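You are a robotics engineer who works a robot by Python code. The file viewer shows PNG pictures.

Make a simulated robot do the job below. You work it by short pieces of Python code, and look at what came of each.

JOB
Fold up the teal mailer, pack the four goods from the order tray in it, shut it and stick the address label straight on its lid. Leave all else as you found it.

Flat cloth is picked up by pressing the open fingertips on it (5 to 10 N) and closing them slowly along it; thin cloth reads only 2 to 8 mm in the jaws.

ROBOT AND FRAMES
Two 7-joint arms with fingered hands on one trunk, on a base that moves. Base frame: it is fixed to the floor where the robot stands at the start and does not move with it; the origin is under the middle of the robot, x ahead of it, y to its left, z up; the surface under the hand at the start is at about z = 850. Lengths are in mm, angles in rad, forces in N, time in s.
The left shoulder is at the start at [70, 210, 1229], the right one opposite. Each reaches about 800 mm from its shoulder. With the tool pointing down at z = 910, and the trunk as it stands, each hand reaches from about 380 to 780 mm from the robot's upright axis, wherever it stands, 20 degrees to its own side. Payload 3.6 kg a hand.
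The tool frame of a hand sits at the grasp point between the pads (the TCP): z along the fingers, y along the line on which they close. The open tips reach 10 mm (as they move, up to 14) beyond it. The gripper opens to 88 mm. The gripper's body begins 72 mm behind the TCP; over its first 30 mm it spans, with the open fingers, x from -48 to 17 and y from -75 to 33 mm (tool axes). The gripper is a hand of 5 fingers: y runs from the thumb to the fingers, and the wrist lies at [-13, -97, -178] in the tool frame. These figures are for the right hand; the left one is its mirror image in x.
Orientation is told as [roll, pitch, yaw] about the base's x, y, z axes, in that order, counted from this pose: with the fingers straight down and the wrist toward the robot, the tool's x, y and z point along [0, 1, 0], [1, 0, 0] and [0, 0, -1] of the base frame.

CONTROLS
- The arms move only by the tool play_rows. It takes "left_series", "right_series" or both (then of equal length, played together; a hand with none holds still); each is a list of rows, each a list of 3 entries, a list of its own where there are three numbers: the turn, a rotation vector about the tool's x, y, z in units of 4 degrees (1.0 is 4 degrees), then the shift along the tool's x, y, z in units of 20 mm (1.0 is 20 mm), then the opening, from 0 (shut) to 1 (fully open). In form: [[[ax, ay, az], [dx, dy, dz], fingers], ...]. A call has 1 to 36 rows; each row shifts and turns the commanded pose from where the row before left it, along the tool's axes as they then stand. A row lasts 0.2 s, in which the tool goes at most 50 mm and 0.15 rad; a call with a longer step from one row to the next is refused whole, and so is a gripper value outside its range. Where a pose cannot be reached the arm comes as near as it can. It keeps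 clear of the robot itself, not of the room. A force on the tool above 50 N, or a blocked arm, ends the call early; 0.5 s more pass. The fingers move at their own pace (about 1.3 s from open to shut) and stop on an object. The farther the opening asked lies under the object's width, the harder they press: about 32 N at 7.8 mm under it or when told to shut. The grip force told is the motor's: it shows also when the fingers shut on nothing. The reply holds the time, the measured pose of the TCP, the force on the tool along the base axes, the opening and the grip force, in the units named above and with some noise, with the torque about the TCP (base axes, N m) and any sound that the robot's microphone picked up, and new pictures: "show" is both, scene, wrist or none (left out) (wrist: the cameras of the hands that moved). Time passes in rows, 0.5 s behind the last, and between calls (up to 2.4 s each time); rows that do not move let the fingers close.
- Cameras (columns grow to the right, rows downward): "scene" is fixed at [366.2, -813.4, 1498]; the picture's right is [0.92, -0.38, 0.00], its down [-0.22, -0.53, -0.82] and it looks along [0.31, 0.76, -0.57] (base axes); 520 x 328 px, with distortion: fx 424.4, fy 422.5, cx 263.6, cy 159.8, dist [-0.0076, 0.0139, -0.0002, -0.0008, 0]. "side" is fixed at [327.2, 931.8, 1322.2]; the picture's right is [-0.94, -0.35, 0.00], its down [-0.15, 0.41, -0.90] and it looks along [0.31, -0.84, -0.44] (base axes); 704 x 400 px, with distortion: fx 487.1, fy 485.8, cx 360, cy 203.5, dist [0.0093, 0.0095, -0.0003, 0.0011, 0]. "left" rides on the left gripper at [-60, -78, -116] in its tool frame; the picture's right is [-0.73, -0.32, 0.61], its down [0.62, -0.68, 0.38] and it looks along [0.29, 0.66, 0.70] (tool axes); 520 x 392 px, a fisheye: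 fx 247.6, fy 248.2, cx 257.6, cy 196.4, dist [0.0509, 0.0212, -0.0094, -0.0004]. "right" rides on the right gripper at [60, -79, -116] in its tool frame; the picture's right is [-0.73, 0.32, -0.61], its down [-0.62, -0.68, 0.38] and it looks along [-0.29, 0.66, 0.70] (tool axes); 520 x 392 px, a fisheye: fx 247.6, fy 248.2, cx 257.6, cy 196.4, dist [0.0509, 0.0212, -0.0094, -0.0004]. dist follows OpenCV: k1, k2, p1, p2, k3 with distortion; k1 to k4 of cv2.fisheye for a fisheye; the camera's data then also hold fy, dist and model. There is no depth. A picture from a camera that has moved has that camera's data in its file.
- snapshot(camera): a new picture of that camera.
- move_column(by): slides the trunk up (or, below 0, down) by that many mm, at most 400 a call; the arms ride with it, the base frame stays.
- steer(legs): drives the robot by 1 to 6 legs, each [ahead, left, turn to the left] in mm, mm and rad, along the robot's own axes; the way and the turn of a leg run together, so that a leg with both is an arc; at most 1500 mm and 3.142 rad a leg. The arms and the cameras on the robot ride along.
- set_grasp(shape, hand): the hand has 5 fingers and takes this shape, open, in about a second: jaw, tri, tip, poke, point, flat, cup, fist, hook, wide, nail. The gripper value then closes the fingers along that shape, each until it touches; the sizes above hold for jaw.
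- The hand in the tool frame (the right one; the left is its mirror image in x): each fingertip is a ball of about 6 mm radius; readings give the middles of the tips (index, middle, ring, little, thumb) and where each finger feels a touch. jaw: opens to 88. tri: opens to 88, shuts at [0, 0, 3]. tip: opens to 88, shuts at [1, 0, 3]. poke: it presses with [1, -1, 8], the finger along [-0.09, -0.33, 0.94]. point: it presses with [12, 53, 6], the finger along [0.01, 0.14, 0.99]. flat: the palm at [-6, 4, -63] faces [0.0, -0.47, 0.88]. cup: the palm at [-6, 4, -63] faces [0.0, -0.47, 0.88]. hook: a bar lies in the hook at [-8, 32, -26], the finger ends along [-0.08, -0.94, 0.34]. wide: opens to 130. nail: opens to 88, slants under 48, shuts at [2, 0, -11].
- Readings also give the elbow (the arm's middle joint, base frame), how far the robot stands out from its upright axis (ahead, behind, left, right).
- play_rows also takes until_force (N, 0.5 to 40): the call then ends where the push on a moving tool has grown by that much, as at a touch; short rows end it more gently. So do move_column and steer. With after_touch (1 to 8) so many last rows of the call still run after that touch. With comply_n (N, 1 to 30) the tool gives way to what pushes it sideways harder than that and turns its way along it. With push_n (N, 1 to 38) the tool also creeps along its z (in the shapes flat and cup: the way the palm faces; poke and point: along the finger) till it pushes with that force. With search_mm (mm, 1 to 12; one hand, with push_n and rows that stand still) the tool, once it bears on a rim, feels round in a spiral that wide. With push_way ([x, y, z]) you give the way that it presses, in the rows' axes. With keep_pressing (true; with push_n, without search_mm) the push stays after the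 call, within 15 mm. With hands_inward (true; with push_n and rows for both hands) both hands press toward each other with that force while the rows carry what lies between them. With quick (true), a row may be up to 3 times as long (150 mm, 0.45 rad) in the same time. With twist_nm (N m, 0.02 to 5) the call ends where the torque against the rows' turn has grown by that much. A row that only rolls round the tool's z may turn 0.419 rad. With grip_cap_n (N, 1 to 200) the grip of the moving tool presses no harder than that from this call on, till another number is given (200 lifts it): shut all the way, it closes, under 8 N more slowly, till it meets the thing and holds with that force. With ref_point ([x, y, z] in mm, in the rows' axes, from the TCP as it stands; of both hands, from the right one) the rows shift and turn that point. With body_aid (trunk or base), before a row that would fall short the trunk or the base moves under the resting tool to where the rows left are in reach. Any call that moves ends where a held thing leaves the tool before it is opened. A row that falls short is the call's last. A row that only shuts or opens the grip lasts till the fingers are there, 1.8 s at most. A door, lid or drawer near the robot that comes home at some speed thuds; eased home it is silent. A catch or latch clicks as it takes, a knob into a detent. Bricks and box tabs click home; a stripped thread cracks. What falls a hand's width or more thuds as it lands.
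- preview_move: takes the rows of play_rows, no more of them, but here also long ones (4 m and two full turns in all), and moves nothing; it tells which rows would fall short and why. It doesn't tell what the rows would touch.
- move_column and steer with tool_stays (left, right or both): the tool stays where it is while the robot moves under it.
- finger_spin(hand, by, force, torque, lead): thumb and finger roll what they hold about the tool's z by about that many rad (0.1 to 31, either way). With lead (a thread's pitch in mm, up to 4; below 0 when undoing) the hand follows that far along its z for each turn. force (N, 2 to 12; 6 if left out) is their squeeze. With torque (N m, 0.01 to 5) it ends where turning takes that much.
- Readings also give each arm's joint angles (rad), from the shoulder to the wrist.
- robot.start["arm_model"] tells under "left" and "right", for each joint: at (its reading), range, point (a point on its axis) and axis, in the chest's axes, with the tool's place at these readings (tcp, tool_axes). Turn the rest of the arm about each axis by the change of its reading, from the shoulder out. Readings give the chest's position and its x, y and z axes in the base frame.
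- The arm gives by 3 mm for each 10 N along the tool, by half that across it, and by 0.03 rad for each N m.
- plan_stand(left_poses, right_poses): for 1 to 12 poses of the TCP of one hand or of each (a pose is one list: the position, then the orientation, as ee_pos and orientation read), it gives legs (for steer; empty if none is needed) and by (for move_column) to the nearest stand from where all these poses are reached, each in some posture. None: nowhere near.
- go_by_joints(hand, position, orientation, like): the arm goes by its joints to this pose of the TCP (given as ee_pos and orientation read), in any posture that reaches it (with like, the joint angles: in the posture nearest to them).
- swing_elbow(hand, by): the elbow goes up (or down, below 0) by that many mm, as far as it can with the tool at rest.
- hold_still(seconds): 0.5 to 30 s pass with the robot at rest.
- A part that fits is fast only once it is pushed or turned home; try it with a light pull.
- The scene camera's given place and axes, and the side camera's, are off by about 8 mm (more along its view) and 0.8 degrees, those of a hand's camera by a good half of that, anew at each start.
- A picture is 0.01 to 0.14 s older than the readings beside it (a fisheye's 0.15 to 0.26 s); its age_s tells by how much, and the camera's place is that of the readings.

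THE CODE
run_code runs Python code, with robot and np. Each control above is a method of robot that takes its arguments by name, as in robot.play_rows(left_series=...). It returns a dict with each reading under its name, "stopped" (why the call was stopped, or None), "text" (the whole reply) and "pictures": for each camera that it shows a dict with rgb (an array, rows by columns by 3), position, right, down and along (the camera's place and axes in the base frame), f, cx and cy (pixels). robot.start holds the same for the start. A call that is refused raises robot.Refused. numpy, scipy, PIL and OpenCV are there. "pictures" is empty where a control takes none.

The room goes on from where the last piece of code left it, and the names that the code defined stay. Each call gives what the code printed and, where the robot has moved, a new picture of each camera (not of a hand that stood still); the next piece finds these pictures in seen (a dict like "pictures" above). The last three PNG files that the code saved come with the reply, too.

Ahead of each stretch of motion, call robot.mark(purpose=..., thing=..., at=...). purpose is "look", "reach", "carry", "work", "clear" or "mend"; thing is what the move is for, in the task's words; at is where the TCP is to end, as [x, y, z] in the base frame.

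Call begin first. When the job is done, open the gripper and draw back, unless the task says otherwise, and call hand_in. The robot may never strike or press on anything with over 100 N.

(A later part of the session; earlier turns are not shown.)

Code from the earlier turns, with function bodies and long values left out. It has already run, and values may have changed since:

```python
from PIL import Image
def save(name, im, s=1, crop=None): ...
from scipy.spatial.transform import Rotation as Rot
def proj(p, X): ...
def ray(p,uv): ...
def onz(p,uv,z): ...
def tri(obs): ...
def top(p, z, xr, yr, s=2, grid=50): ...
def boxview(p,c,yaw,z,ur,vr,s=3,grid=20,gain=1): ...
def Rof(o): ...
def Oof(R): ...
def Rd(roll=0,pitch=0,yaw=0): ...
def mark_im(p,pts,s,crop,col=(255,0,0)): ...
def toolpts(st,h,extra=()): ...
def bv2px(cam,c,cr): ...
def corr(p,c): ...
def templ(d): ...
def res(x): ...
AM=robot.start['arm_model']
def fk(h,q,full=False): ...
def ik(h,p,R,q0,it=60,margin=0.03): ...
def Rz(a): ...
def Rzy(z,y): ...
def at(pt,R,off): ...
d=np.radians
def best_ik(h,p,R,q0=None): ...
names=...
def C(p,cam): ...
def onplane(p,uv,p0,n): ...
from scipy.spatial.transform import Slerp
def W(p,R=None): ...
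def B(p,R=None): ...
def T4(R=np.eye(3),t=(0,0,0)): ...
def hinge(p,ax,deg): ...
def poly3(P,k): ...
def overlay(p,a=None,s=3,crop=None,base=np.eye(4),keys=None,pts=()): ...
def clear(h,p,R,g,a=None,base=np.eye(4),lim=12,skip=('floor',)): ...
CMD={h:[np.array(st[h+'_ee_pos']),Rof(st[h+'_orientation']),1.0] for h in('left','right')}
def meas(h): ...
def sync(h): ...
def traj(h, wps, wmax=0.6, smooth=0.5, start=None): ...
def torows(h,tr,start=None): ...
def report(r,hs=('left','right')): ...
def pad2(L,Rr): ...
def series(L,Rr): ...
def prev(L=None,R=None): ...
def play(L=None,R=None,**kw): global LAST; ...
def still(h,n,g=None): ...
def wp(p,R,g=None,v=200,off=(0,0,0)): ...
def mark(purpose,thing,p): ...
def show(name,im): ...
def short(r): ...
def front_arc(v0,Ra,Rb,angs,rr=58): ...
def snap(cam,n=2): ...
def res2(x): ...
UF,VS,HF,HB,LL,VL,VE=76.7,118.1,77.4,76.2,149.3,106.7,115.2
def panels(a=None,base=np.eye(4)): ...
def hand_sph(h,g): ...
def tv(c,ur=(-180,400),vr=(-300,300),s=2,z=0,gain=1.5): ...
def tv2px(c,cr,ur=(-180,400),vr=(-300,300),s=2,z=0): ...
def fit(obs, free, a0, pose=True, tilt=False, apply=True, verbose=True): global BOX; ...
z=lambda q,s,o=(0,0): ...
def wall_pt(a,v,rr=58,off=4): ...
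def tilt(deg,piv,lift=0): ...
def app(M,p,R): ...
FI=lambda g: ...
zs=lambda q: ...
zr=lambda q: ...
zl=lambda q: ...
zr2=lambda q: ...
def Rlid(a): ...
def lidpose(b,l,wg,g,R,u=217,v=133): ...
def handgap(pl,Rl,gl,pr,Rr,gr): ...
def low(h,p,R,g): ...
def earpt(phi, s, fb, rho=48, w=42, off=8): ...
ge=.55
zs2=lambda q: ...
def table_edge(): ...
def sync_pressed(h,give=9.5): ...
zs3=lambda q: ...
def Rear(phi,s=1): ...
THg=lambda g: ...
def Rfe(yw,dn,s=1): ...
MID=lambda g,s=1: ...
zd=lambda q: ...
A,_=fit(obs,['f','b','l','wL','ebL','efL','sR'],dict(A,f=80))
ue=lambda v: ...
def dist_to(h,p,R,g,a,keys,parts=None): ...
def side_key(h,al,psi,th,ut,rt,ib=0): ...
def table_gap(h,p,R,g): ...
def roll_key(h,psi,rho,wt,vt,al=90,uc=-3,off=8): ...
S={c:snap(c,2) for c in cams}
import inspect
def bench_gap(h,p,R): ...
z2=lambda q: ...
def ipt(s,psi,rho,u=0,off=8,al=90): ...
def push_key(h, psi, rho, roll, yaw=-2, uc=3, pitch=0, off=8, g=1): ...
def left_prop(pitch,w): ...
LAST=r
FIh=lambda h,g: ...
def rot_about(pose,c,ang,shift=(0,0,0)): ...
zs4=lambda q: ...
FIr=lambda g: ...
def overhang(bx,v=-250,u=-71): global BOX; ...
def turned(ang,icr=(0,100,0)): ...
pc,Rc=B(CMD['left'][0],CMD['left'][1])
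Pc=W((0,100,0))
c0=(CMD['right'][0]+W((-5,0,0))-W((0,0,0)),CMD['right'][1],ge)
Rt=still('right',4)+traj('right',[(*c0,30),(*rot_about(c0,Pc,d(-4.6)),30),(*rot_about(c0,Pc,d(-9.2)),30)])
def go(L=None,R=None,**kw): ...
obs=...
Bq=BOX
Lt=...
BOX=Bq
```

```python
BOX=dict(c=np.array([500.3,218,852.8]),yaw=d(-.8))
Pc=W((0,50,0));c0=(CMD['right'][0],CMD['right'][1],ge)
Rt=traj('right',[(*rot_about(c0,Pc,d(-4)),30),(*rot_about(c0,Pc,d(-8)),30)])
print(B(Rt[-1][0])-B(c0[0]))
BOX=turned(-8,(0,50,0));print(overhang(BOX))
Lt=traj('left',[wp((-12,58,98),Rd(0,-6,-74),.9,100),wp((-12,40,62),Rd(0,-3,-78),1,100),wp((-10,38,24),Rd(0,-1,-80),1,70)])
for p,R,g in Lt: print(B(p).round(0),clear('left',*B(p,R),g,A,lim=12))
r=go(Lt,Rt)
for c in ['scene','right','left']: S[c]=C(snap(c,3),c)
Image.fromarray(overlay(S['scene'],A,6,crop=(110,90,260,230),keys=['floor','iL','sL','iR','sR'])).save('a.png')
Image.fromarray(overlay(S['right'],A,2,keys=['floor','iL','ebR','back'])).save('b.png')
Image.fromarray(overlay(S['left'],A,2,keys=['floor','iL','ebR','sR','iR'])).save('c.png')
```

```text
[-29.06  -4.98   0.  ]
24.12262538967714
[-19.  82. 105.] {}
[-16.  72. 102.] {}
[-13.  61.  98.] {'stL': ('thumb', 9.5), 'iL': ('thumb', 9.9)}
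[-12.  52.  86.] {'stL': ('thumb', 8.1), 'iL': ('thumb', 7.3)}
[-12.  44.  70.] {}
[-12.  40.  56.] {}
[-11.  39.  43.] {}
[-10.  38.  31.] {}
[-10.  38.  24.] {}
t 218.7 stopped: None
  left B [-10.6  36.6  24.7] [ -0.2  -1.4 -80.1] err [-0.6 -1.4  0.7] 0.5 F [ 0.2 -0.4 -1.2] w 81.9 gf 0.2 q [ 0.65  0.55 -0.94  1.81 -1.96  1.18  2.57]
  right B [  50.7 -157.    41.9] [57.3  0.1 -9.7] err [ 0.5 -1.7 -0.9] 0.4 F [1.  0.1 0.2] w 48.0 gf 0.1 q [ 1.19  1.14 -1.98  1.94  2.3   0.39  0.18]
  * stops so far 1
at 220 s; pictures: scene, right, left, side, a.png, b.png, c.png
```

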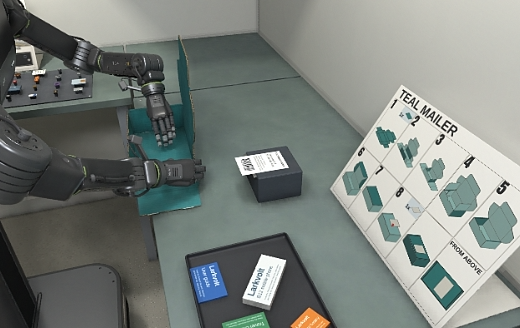

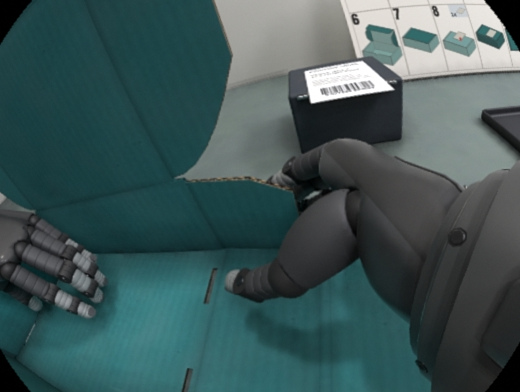

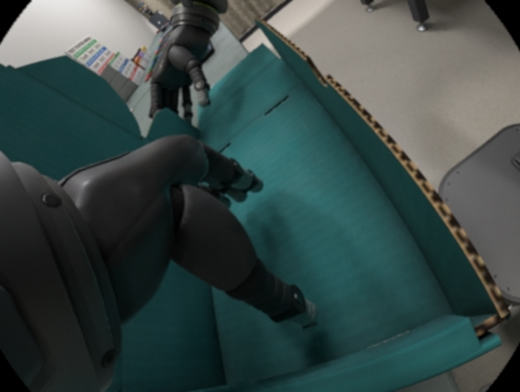

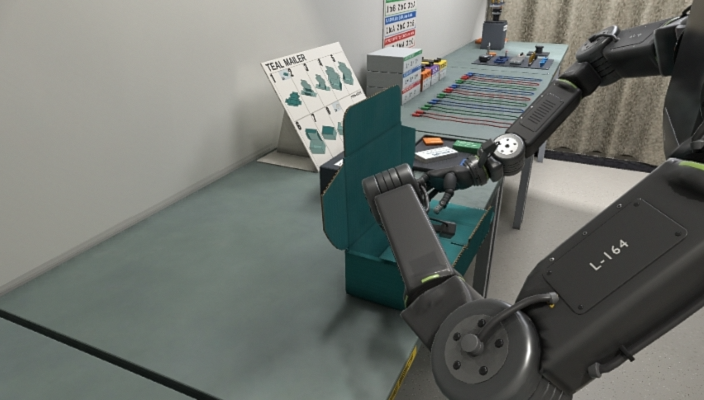

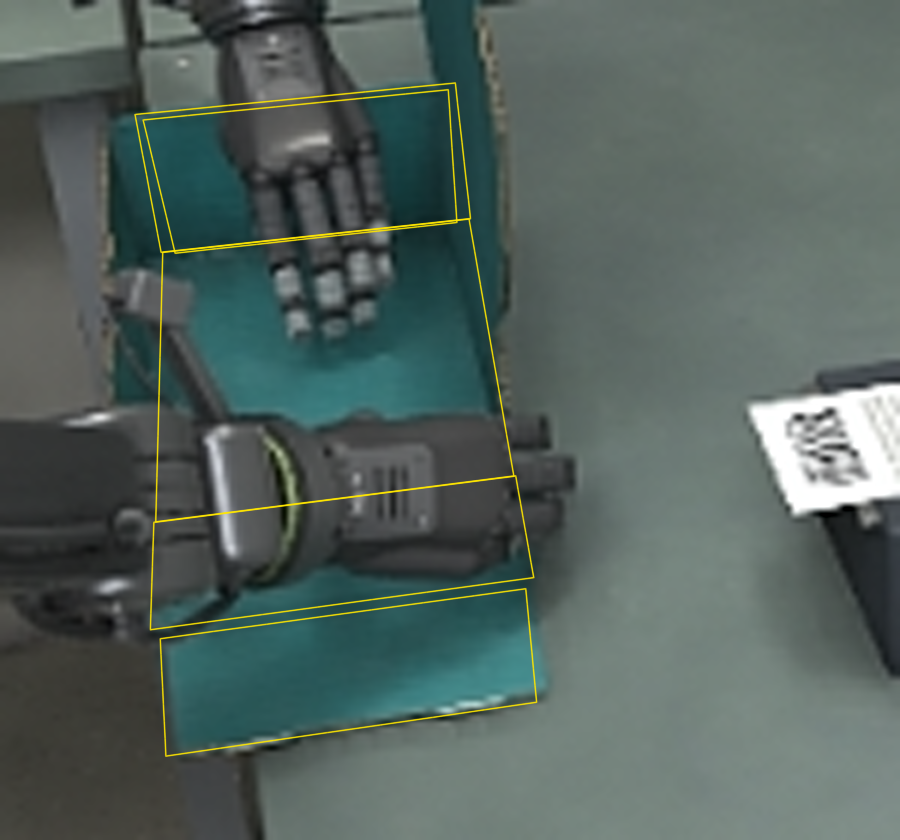

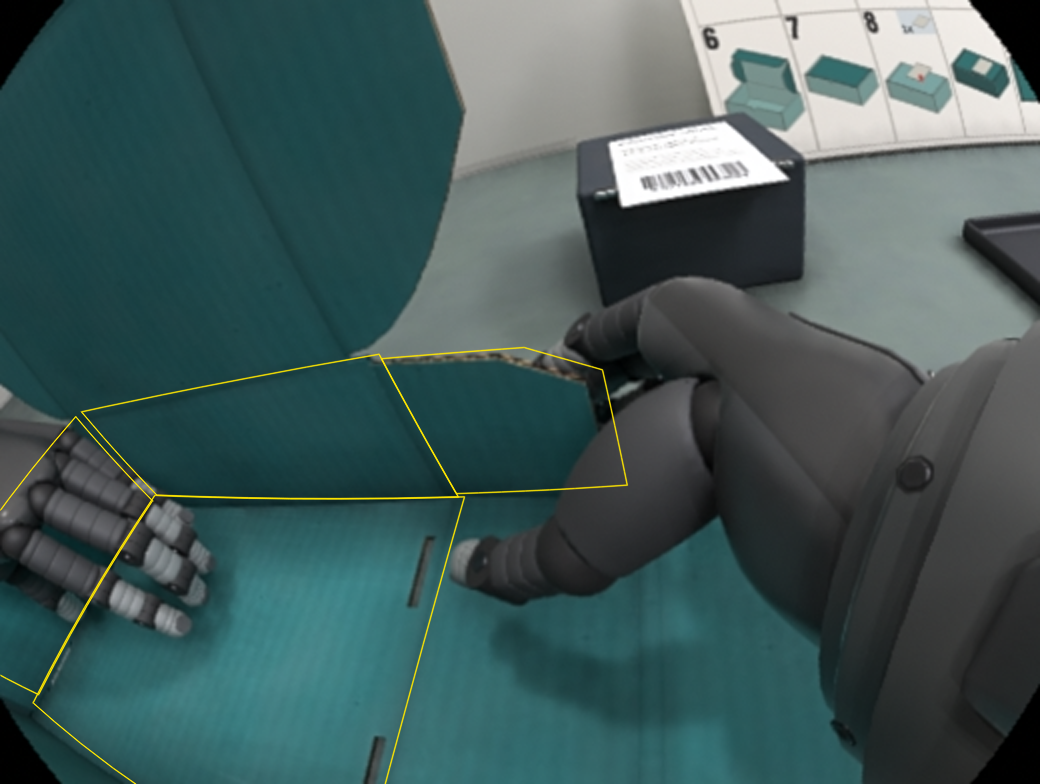

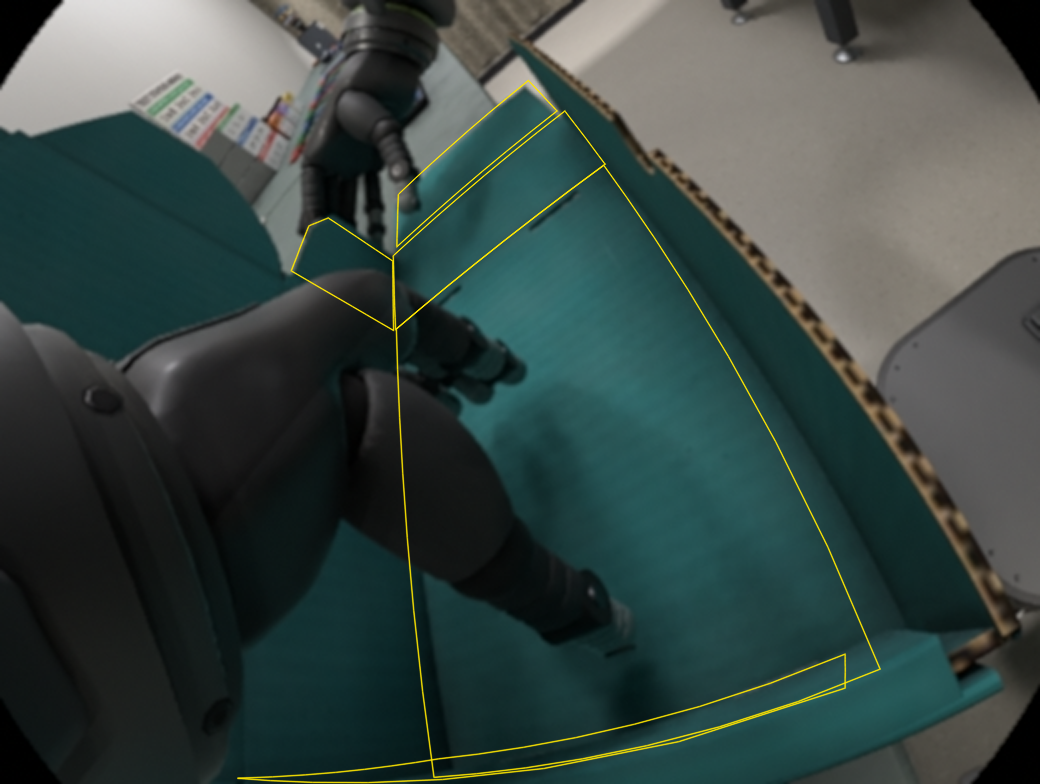

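```python
obs=[('right','floor',(40.5,-111.8),z2((421,571))),('right','back',(UF+HB,-VE),z2((374,358))),
('scene','iR',(70.2,-277.5),zs4((546,694))),('scene','iR',(-70.2,-277.5),zs4((176,753))),('left','floor',(-40.5,-111.8),z2((553,210))),('left','floor',((UF,-50),(UF,118)),z2((440,700))),('left','floor',((-UF,-100),(-UF,118)),z2((800,440))),('left','floor',(-UF,111),z2((905,630))),
('left','front',(-UF-HF,-VE),z2((655,158))),('left','front',(-UF-HF,VE),z2((1008,632))),('scene','front',((-UF-HF,-VE),(-UF-HF,VE)),zs4((107,200)))]
a_,_=fit(obs,['f'],A,apply=True);A['f']=a_['f'];print(overhang(BOX))
Lt=traj('left',[wp((-8,38,13),Rd(0,0,-80),1,40)])
mark('work','floor of the mailer (hold it down)',W((-8,38,8)))
r=go(Lt,None)
r=play(still('left',5),None,push_n=20,keep_pressing=True)
for c in ['scene','right','left']: S[c]=C(snap(c,3),c)
Image.fromarray(overlay(S['scene'],A,6,crop=(110,90,260,230),keys=['floor','iL','sL','iR','sR','front'])).save('a.png')
Image.fromarray(overlay(S['right'],A,2,keys=['floor','iL','ebR','back'])).save('b.png')
Image.fromarray(overlay(S['left'],A,2,keys=['floor','iL','ebR','sR','iR','front','efR'])).save('c.png')
```

```text
shift [-0.   3.  -0.   0.1  0.   1. ] {'f': 83.8} res [ -1.1  -3.8  -3.5  -4.1  -3.    2.7  -2.2   1.9   2.2   0.2   0.1   0.3  -3.8  -1.1 -60.9 -61.8   0.2   0.2  -0.1]
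BOX [493.78 221.58 852.8 ] -7.78877877816044
19.58430361191745
t 221.0 stopped: None
  left B [-7.6 37.2 14.8] [ -0.2  -0.1 -80.1] err [ 0.4 -0.8  1.8] 0.3 F [-0.1 -0.1  0.2] w 81.9 gf 0.1 q [ 0.64  0.54 -0.95  1.79 -1.98  1.18  2.58]
  * stops so far 1
t 222.2 stopped: None
  left B [-9.9 35.8  7.1] [  0.2  -1.5 -79.9] err [-1.9 -2.2 -5.9] 1.6 F [-1.1  4.3 19.6] w 79.8 gf 0.1 q [ 0.62  0.54 -0.94  1.77 -1.98  1.14  2.55]
  * left_mean force [0.47, 2.09, 11.48]
  * left_still pressing with 20
  * left_touch [None, [7.8, 52.0, 8.8], None, None, [0.4, -50.9, 5.5]]
  * right_mean force [0.2, -0.14, -0.18]
  * stops so far 1
at 223 s; pictures: scene, left, side, a.png, b.png, c.png
```

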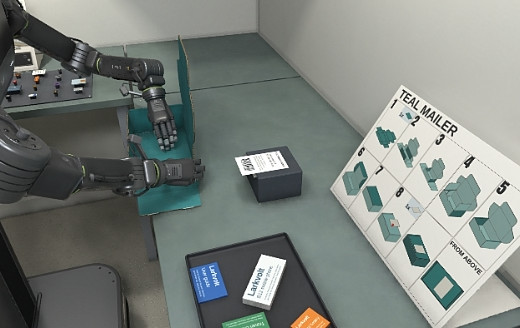

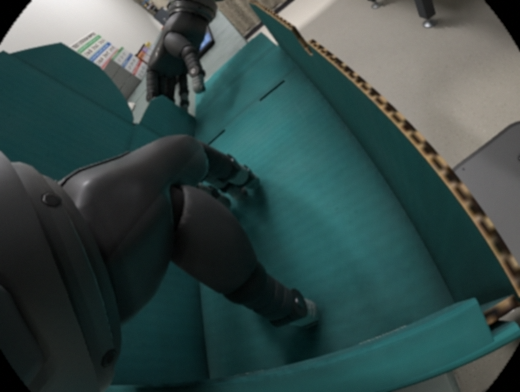

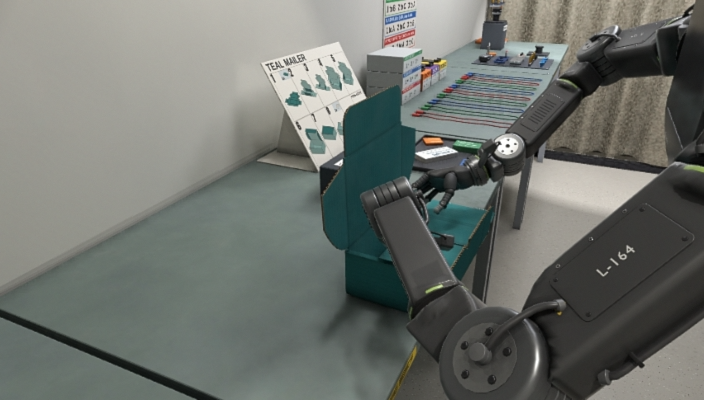

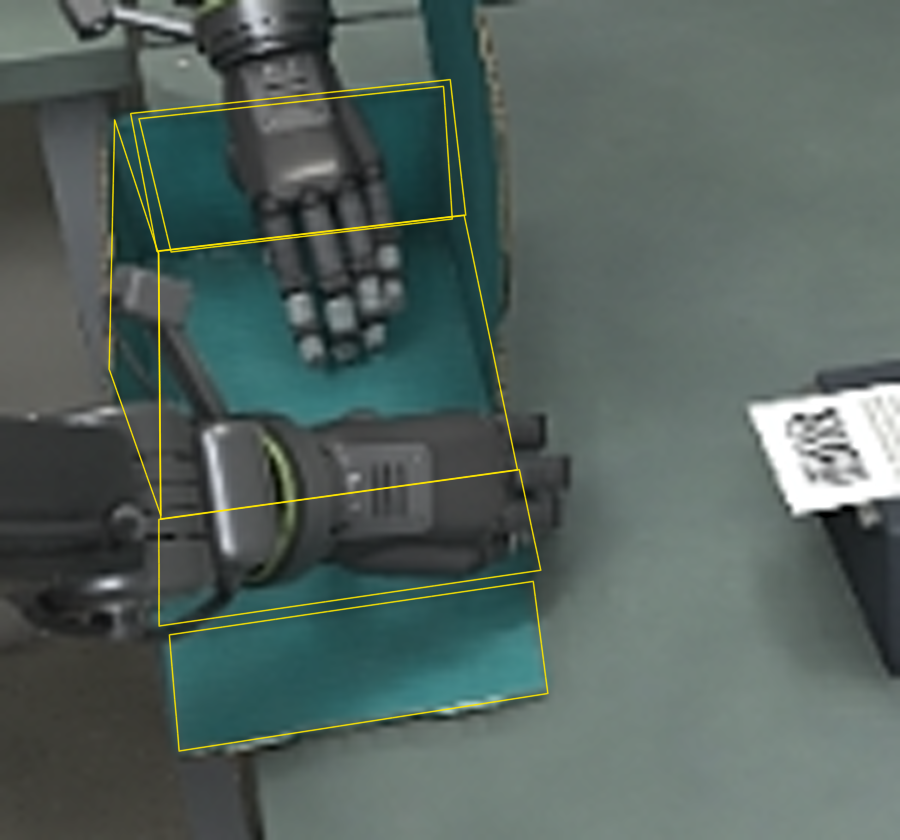

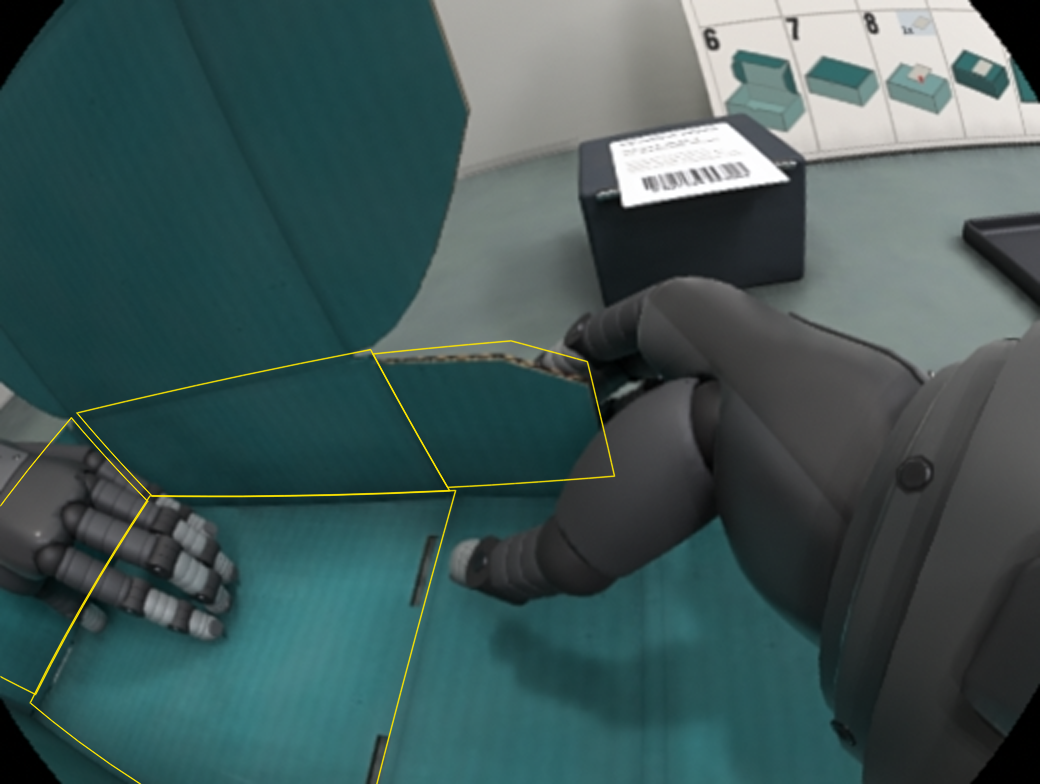

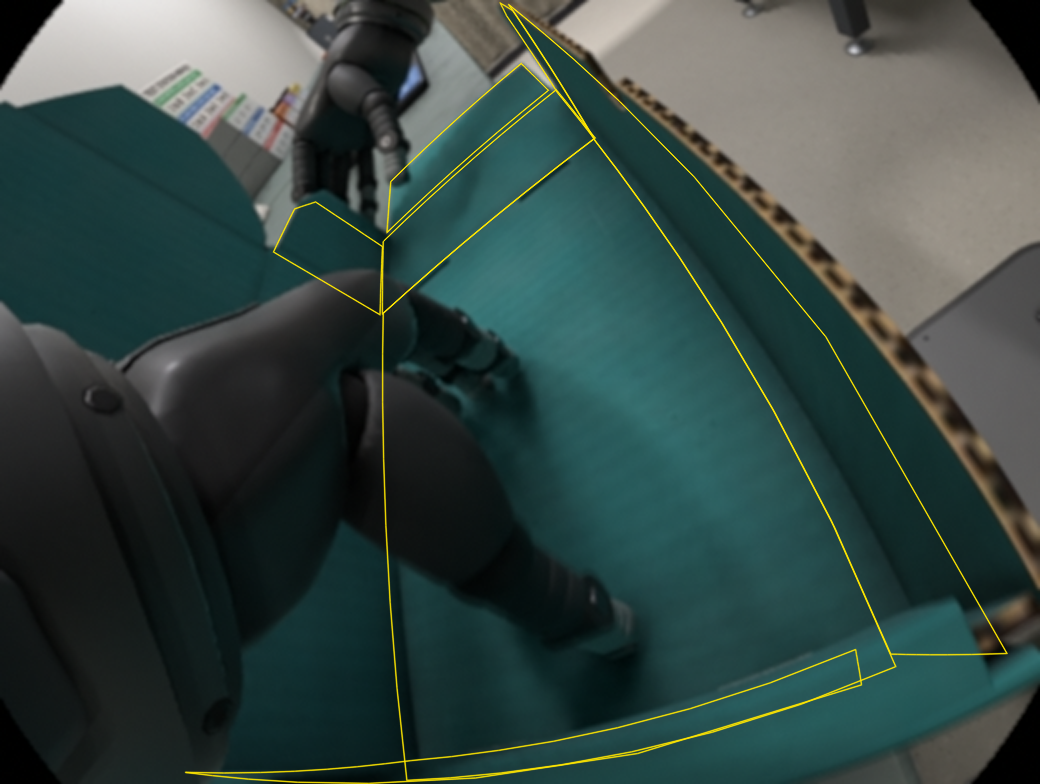

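```python
BOX=dict(c=W((-3,-.5,0)),yaw=BOX['yaw']);A['f']=83
pl,Rl=B(*meas('left'))
phis=[14,27,40,55,70,85,100,110,121]
Re=[wp(earpt(f,-1,1,48,44,7)+[-1,0,0],Rear(f,-1),ge,60,FIr(ge)) for f in phis]
for f,w_ in zip(phis,Re):
    p,R=B(w_[0],w_[1]);print(f,clear('right',p,R,ge,dict(A,ebR=f),lim=12,skip=()),low('right',p,R,ge),handgap(pl,Rl,1,p,R,ge))
print(B(toolpts(LAST,'right'))[0],earpt(0,-1,1,48,44,7))
Rt=traj('right',Re)
mark('work','right back ear of the mailer (fold it in)',Rt[-1][0])
r=go(None,Rt,until_force=9)
if r and r['stopped'] is None:
    r=robot.hold_still(seconds=2.5);LAST=r;print(r['time_s'],np.array(r['right_mean force'])@Rz(BOX['yaw']),r.get('left_touch'),r.get('right_touch'),r['left_force'])
for c in ['scene','right','left']: S[c]=C(snap(c,2),c)
a=dict(A,b=90,ebR=121)
Image.fromarray(overlay(S['right'],a,2,keys=['floor','iL','ebR','back'])).save('b.png')
Image.fromarray(overlay(S['left'],a,2,keys=['floor','ebR','sR','iR','efR'])).save('c.png')
```

```text
14 {'ebR': ('index', -3.5)} 13 ('index', 'thumb', 127)
27 {'ebR': ('index', -3.3)} 15 ('index', 'thumb', 123)
40 {'ebR': ('index', -2.9)} 16 ('index', 'thumb', 117)
55 {'ebR': ('index', -2.4)} 17 ('index', 'thumb', 109)
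70 {'ebR': ('index', -1.9)} 19 ('index', 'thumb', 99)
85 {'ebR': ('index', -1.2)} 20 ('index', 'thumb', 87)
100 {'ebR': ('index', -0.6)} 21 ('index', 'thumb', 74)
110 {'ebR': ('index', -0.1)} 21 ('index', 'thumb', 65)
121 {'ebR': ('index', 0.3)} 22 ('index', 'thumb', 55)
[  81.23 -159.04   44.43] [  83.7 -163.2   44. ]
NOT PLAYED: right hand would fall short: row 9, 10 (row 9: joint 3, 5 at its end (1 is at the shoulder); short by 10.0 mm and 0.035 rad; another posture of the arm reaches the last pose; with body_aid the robot looks for a place from which the rows are in reach)
right fingertips at the last pose, as now bent (base frame): [[508.0, 120.0, 895.0], [503.0, 111.0, 886.0], [498.0, 99.0, 880.0], [491.0, 86.0, 879.0], [453.0, 145.0, 892.0]]
at 224 s; pictures: scene, side, b.png, c.png
```

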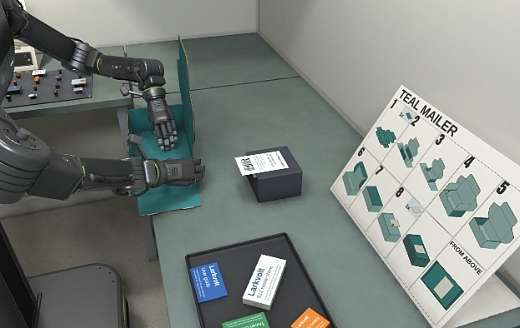

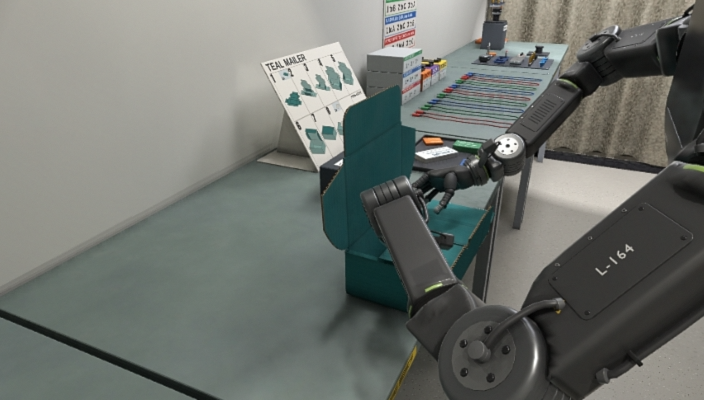

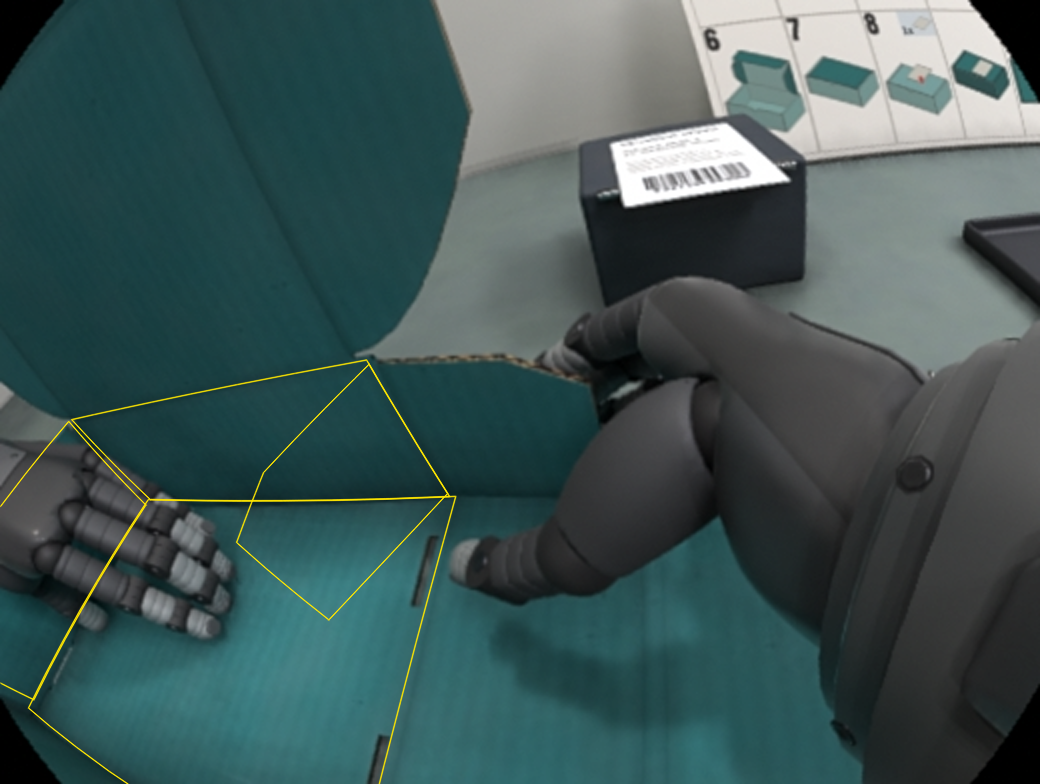

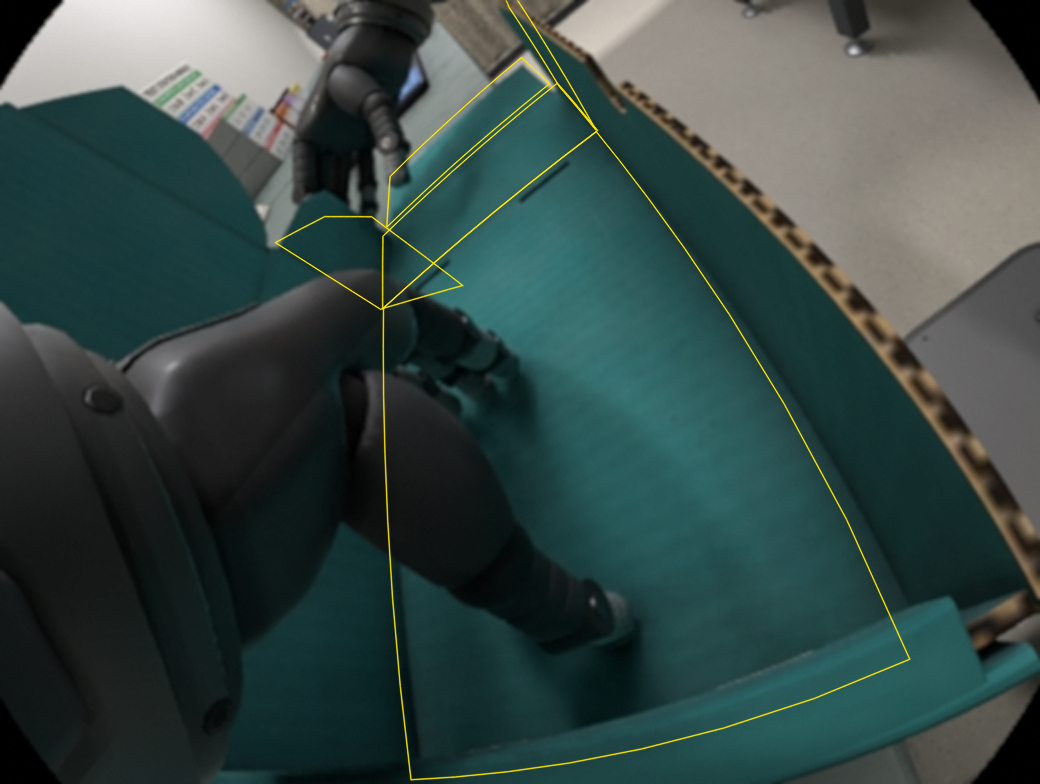

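```python
def Rear2(phi,y1,d1,y0=10,d0=33):
    f=np.clip(phi/120,0,1);return Rfe(y0+(y1-y0)*f,d0+(d1-d0)*f,-1)
def chest(r=None):
    r=r or LAST;return np.array(r['chest position']),np.array(r['chest axes']).T
def track(h,T,q=None):
    c,Rc=chest();q=np.array(LAST[h+'_joint angles']) if q is None else q;out=[]
    for p,R,g in T:
        q,e,P=ik(h,Rc.T@(p-c),Rc.T@R,q);out.append((q.copy(),e))
    return out
for y1,d1 in [(20,33),(30,33),(35,42),(45,42),(45,50),(20,25),(10,33)]:
    Re=[wp(earpt(f,-1,1,48,44,7)+[-1,0,0],Rear2(f,y1,d1),ge,60,FIr(ge)) for f in phis]
    Rt=traj('right',Re);t_=track('right',Rt)
    p,R=B(*Re[-1][:2])
    print(y1,d1,short(robot.preview_move(**series(None,Rt)))[:110],t_[-1][0].round(2),clear('right',p,R,ge,dict(A,ebR=121),lim=12,skip=()),low('right',p,R,ge))
```

```text
20 33 every row is in reach [ 1.15  0.96 -2.06  2.16  2.6   0.9  -0.08] {'efR': ('flange', -2.8), 'ebR': ('index', 0.3)} 12
30 33 every row is in reach [ 1.09  0.87 -2.03  2.19  2.68  1.17 -0.09] {'front': ('flange', 11.6), 'efR': ('palm', -12.3), 'ebR': ('index', 0.3)} 12
35 42 every row is in reach [ 0.11  0.66 -0.84  2.23  2.83  1.14 -1.04] {'front': ('palm', 4.7), 'efR': ('palm', -3.2), 'ebR': ('index', 0.3)} 18
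45 42 every row is in reach [ 0.25  0.63 -1.03  2.2   2.74  1.38 -0.83] {'front': ('palm', -9.0), 'efR': ('palm', -6.1), 'ebR': ('index', 0.3)} 18
45 50 right hand would fall short: row 7, 8, 9, 10, 11 (row 7: joint 5 at its end (1 is at the shoulder); short by 1 [-0.01  0.33 -0.66  2.21  2.71  1.38 -1.35] {'front': ('palm', 4.7), 'efR': ('palm', 7.5), 'ebR': ('index', 0.3)} 22
20 25 every row is in reach [ 1.02  0.98 -1.98  2.1   2.37  0.86  0.11] {'floor': ('little', 9.6), 'efR': ('flange', -8.2), 'ebR': ('index', 0.3), 'sR': ('little', 7.4)} 8
10 33 every row is in reach [ 1.19  1.02 -2.07  2.1   2.49  0.64 -0.04] {'efR': ('flange', 0.2), 'ebR': ('index', 0.3), 'sR': ('little', 12.0)} 12
at 227 s; pictures: scene, side
```

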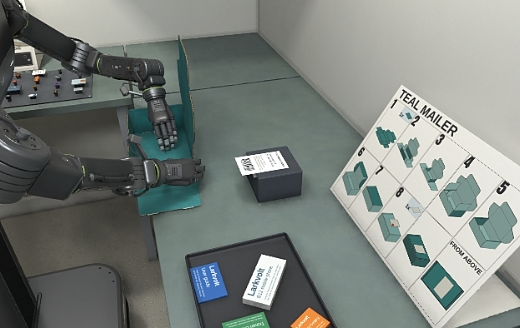

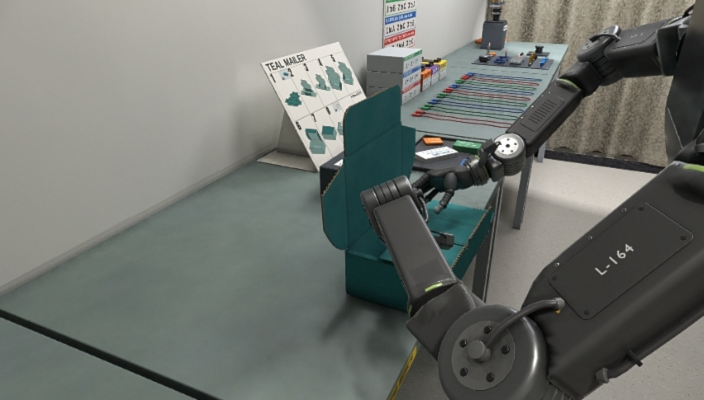

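```python
lo_,hi_=np.array(AM['right']['range']).T
R0=B(CMD['right'][0],CMD['right'][1])[1]
def Rblend(Ra,Rb,f): return Slerp([0,1],Rot.from_matrix([Ra,Rb]))(np.clip(f,0,1)).as_matrix()
res=[]
for y1 in (-10,0,10,20,30):
  for d1 in (34,40,46,52):
    for ro in (-30,-15,0,15,30):
        R1_=Rfe(y1,d1,-1)@Rz(d(ro))
        ks=[(earpt(f,-1,1,48,44,7)+[-1,0,0],Rblend(R0,R1_,f/110),f) for f in (30,60,90,121)]
        worst=99
        for pt,R,f in ks:
            p=pt-R@FIr(ge);c_=clear('right',p,R,ge,dict(A,ebR=f),lim=30,skip=('ebR',));worst=min([worst]+[v[1] for v in c_.values()])
        if worst<5: continue
        T=[(*W(pt-R@FIr(ge),R),ge) for pt,R,f in ks];t_=track('right',T)
        m=min(np.minimum(q-lo_,hi_-q).min() for q,e in t_)
        res.append((round(m,2),worst,y1,d1,ro,t_[-1][0].round(2),round(max(e for q,e in t_),1)))
for x_ in sorted(res,key=lambda a:-a[0])[:14]: print(x_)
```

```text
(np.float64(0.6), 9.6, 0, 34, -30, array([ 1.03,  1.03, -1.91,  1.77,  1.1 ,  0.49,  0.77]), np.float64(0.1))
(np.float64(0.59), 11.8, 0, 40, -30, array([ 1.07,  1.06, -1.91,  1.84,  1.21,  0.35,  0.63]), np.float64(0.2))
(np.float64(0.57), 10.8, -10, 34, -15, array([ 1.17,  1.04, -2.  ,  1.79,  0.94,  0.36,  1.15]), np.float64(0.2))
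(np.float64(0.57), 13.1, 0, 46, -30, array([ 1.1 ,  1.08, -1.89,  1.9 ,  1.46,  0.23,  0.34]), np.float64(0.2))
(np.float64(0.56), 11.9, -10, 40, -15, array([ 1.21,  1.06, -2.  ,  1.86,  1.06,  0.23,  0.99]), np.float64(0.2))
(np.float64(0.56), 12.9, -10, 46, -15, array([ 1.17,  1.08, -1.9 ,  1.92,  1.45,  0.07,  0.52]), np.float64(0.3))
(np.float64(0.56), 11.0, 0, 34, -15, array([ 1.02,  1.08, -1.86,  1.91,  1.63,  0.33,  0.45]), np.float64(0.2))
(np.float64(0.55), 11.0, -10, 34, 0, array([ 0.99,  1.1 , -1.71,  1.92,  1.63,  0.04,  0.61]), np.float64(0.3))
(np.float64(0.54), 9.5, -10, 34, -30, array([ 1.16,  0.97, -2.03,  1.64,  0.73,  0.6 ,  1.16]), np.float64(0.3))
(np.float64(0.54), 7.0, 10, 40, -30, array([ 1.06,  1.06, -1.95,  1.95,  1.83,  0.48,  0.03]), np.float64(0.1))
(np.float64(0.52), 12.0, 0, 40, -15, array([ 1.15,  1.08, -1.97,  1.97,  2.01,  0.31,  0.07]), np.float64(0.1))
(np.float64(0.52), 14.1, 0, 52, -30, array([ 1.27,  1.07, -2.05,  1.96,  1.99,  0.21, -0.17]), np.float64(0.2))
(np.float64(0.5), 11.7, -10, 40, -30, array([ 1.23,  1.  , -2.07,  1.71,  0.74,  0.47,  1.12]), np.float64(0.1))
(np.float64(0.49), 11.1, 10, 46, -30, array([ 1.2 ,  1.05, -2.06,  2.01,  2.11,  0.46, -0.23]), np.float64(0.0))
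at 227 s; pictures: none, as the robot has not moved
```

```python
R1_=Rfe(0,41,-1)@Rz(d(-28))
Re=[wp(earpt(f,-1,1,48,45,7)+[-1,0,0],Rblend(R0,R1_,(f-3)/107),ge,60,FIr(ge)) for f in phis]
for f,w_ in zip(phis,Re):
    p,R=B(w_[0],w_[1]);print(f,clear('right',p,R,ge,dict(A,ebR=f),lim=12,skip=()),round(dist_to('right',p,R,ge,dict(A,ebR=f),['ebR'],['thumb','palm','middle','ring','little']),1),handgap(pl,Rl,1,p,R,ge))
Rt=traj('right',Re)
mark('work','right back ear of the mailer (fold it in)',Rt[-1][0])
r=go(None,Rt,until_force=9)
if r and r['stopped'] is None:
    r=robot.hold_still(seconds=2.5);LAST=r;print(r['time_s'],np.array(r['right_mean force'])@Rz(BOX['yaw']),r.get('left_touch'),r.get('right_touch'),r['left_force'])
for c in ['scene','right','left']: S[c]=C(snap(c,2),c)
a=dict(A,b=90,ebR=121)
Image.fromarray(overlay(S['right'],a,2,keys=['floor','iL','ebR','back'])).save('b.png')
Image.fromarray(overlay(S['left'],a,2,keys=['floor','ebR','sR','iR','efR'])).save('c.png')
```

```text
14 {'ebR': ('index', -3.5)} -1.8 ('index', 'thumb', 130)
27 {'ebR': ('index', -3.3)} 0.9 ('index', 'thumb', 131)
40 {'ebR': ('index', -3.0)} 3.4 ('index', 'thumb', 130)
55 {'ebR': ('index', -2.5)} 5.7 ('middle', 'index', 125)
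70 {'ebR': ('index', -1.9)} 7.0 ('middle', 'index', 114)
85 {'ebR': ('index', -1.2)} 7.2 ('middle', 'index', 101)
100 {'ebR': ('index', -0.6)} 6.1 ('middle', 'index', 89)
110 {'ebR': ('index', -0.1)} 4.8 ('middle', 'index', 81)
121 {'ebR': ('index', 0.3)} 3.4 ('middle', 'index', 73)
t 232.4 stopped: None
  right B [   6.1 -112.    33.2] [ 45.6 -20.9  19.4] err [-0.8 -1.5  0.5] 58.3 F [-1.6 -1.   0. ] w 48.2 gf 0.0 q [ 1.12  1.07 -1.96  1.88  1.33  0.34  0.53]
  * left_still pressing with 20
  * left_touch [None, [8.3, 51.4, 9.0], None, None, [-3.5, -52.2, 7.8]]
  * right_touch [[9.3, 32.6, 9.8], None, None, None, None]
  * stops so far 1
235.0 [-0.67 -0.74  0.  ] [None, [7.6, 52.9, 9.5], None, None, [-2.6, -51.8, 6.9]] [[8.3, 32.3, 10.1], None, None, None, None] [-0.7, 5.7, 21.0]
at 236 s; pictures: scene, right, side, b.png, c.png
```

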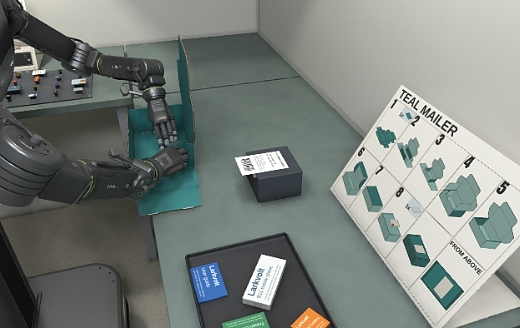

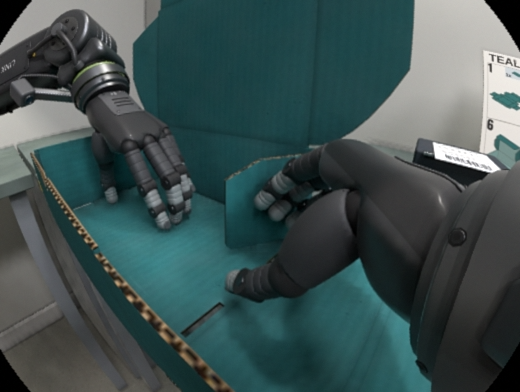

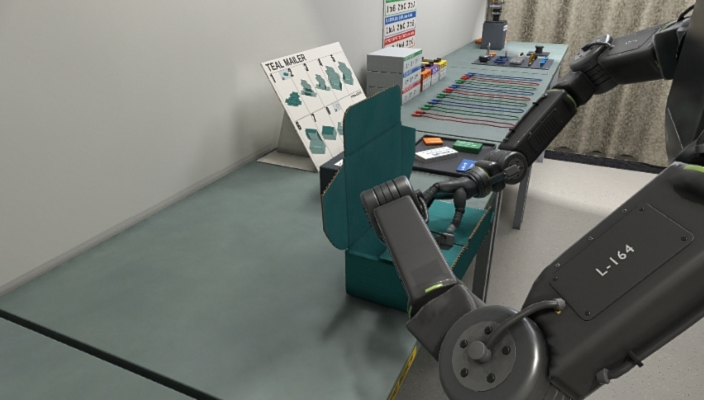

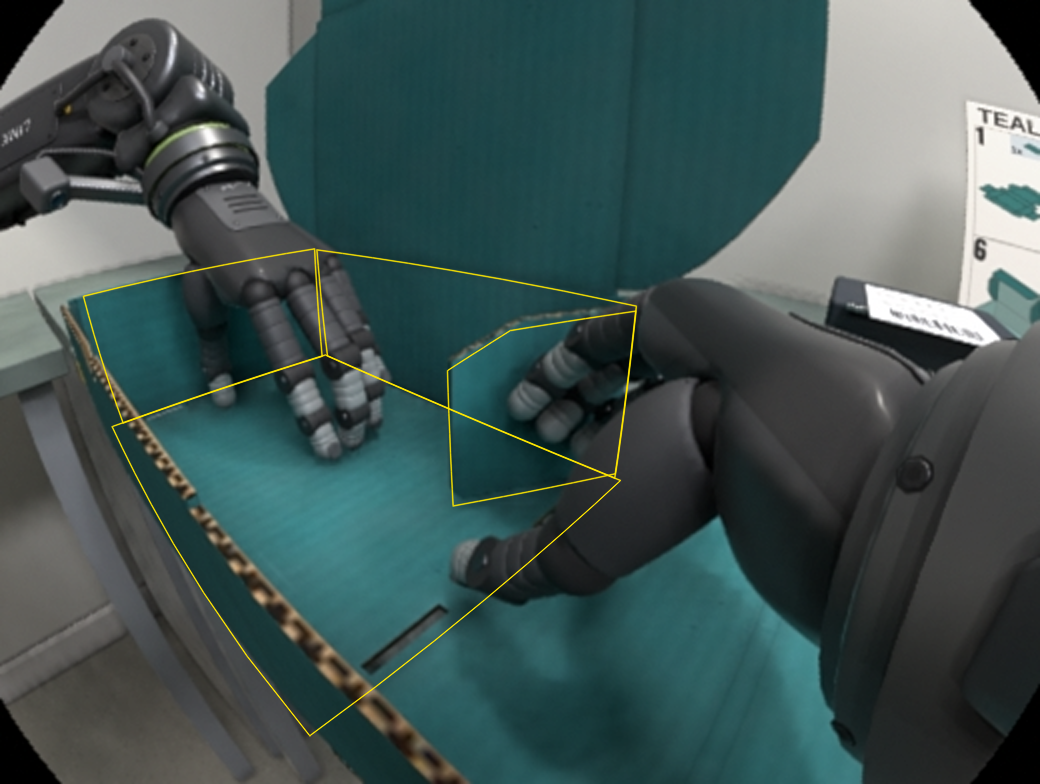

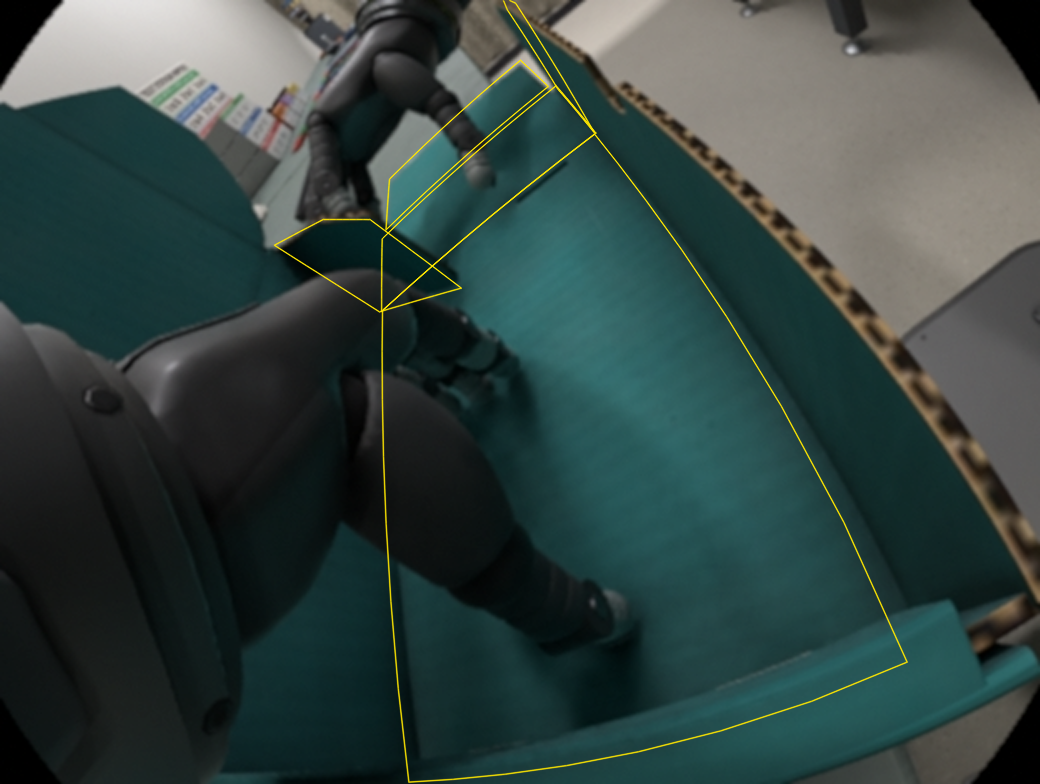

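```python
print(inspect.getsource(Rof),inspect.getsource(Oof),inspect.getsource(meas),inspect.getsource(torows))
Rear0=R0.copy();R0=np.array([[0,1,0],[1,0,0],[0,0,-1.]]).T
report(LAST,['right'])
used=set()
for n_,f_ in list(globals().items()):
    if inspect.isfunction(f_) and f_.__globals__ is globals():
        def names(c):
            s_=set(c.co_names)
            for k_ in c.co_consts:
                if hasattr(k_,'co_names'): s_|=names(k_)
            return s_
        used|={x_ for x_ in names(f_.__code__) if x_ in globals() and not callable(globals()[x_])}
print(sorted(used))
```

```text
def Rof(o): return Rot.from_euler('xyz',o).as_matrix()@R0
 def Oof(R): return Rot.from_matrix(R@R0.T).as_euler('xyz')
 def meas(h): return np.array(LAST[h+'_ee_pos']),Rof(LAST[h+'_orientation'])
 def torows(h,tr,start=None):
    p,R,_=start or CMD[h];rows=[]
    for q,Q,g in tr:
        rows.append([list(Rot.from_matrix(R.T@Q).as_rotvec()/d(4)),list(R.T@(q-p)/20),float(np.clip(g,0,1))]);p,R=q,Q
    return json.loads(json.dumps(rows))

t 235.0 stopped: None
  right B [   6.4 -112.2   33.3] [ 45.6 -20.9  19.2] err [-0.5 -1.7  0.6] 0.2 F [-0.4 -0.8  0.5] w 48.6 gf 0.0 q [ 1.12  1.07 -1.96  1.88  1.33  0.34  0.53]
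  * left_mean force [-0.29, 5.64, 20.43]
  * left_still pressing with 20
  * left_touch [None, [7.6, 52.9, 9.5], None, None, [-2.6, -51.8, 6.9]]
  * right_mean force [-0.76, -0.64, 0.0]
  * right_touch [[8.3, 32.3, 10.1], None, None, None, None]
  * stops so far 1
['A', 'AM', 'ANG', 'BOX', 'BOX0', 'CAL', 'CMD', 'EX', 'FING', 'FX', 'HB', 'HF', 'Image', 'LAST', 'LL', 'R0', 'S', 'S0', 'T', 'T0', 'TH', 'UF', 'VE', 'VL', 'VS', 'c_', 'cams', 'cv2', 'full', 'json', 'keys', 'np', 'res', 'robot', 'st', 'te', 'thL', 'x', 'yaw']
at 236 s; pictures: none, as the robot has not moved
```

```python
A.update(ebR=90,f=84); te=table_edge()
pl,Rl=B(*meas('left'))
out=[]
for g in (.6,.85):
 for y1 in (-10,0,10,20):
  for d1 in (40,48,56):
    for ro in (-45,-30,-15,0):
        R=Rfe(y1,d1,-1)@Rz(d(ro))
        ks=[(earpt(f,-1,-1,48,42,6.5)-R@THg(g),f) for f in (0,30,60,90,122)]
        worst=99;w2=99
        for p,f in ks:
            a=dict(A,f=88,efR=f)
            c1=clear('right',p,R,g,a,lim=30,skip=('efR',));worst=min([worst]+[v[1] for v in c1.values()])
            if worst<5: break
            w2=min(w2,dist_to('right',p,R,g,a,['efR'],['palm','flange','cam','index','middle','ring','little']))
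        if worst<5: continue
        w3=min(dist_to('right',p,R,g,dict(A,f=90,efR=f),['efR'],['thumb']) for p,f in ks)
        t_=track('right',[(*W(p,R),g) for p,f in ks]);m=min(np.minimum(q-lo_,hi_-q).min() for q,e in t_)
        out.append((round(m,2),worst,round(w2),round(w3,1),g,y1,d1,ro,handgap(pl,Rl,1,ks[-1][0],R,g)[2],t_[0][0].round(2),t_[-1][0].round(2)))
for o in sorted([o for o in out if o[2]>4],key=lambda a:-a[0]-a[3]*.05)[:14]: print(*o)
```

```text
at 236 s; pictures: none, as the robot has not moved
```

```python
print(len(out))
for o in sorted(out,key=lambda a:-a[2])[:10]: print(*o)
for g,y1,d1,ro in [(.85,26,52,0),(.85,10,48,-30),(.6,10,48,-30),(.85,0,56,-30)]:
    R=Rfe(y1,d1,-1)@Rz(d(ro));print(g,y1,d1,ro)
    for f in (0,30,60,90,122):
        p=earpt(f,-1,-1,48,42,6.5)-R@THg(g);print('  ',f,clear('right',p,R,g,dict(A,f=88,efR=f),lim=9,skip=()))
```

```text
0
0.85 26 52 0
   0 {'efR': ('thumb', -3.5)}
   30 {'efR': ('thumb', -2.7)}
   60 {'efR': ('thumb', -2.1)}
   90 {'efR': ('thumb', -1.4)}
   122 {'efR': ('thumb', -0.7), 'ebR': ('index', 5.9)}
0.85 10 48 -30
   0 {'efR': ('thumb', -6.9)}
   30 {'efR': ('thumb', -2.7)}
   60 {'efR': ('thumb', -2.1), 'ebR': ('index', -1.2)}
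   90 {'efR': ('thumb', -1.4), 'ebR': ('middle', -5.5)}
   122 {'efR': ('thumb', -0.6), 'ebR': ('little', -4.5)}
0.6 10 48 -30
   0 {'efR': ('thumb', -3.2)}
   30 {'efR': ('thumb', -2.9)}
   60 {'efR': ('thumb', -2.4), 'ebR': ('index', 3.4)}
   90 {'efR': ('thumb', -1.7), 'ebR': ('middle', -6.9)}
   122 {'efR': ('thumb', -0.9), 'ebR': ('little', -6.0)}
0.85 0 56 -30
   0 {'efR': ('thumb', -8.1)}
   30 {'efR': ('thumb', -3.2), 'ebR': ('index', -2.1)}
   60 {'efR': ('thumb', -2.1), 'ebR': ('middle', -6.5)}
   90 {'efR': ('thumb', -1.4), 'ebR': ('ring', -4.3)}
   122 {'efR': ('thumb', -0.6), 'ebR': ('little', -0.2)}
at 236 s; pictures: none, as the robot has not moved
```

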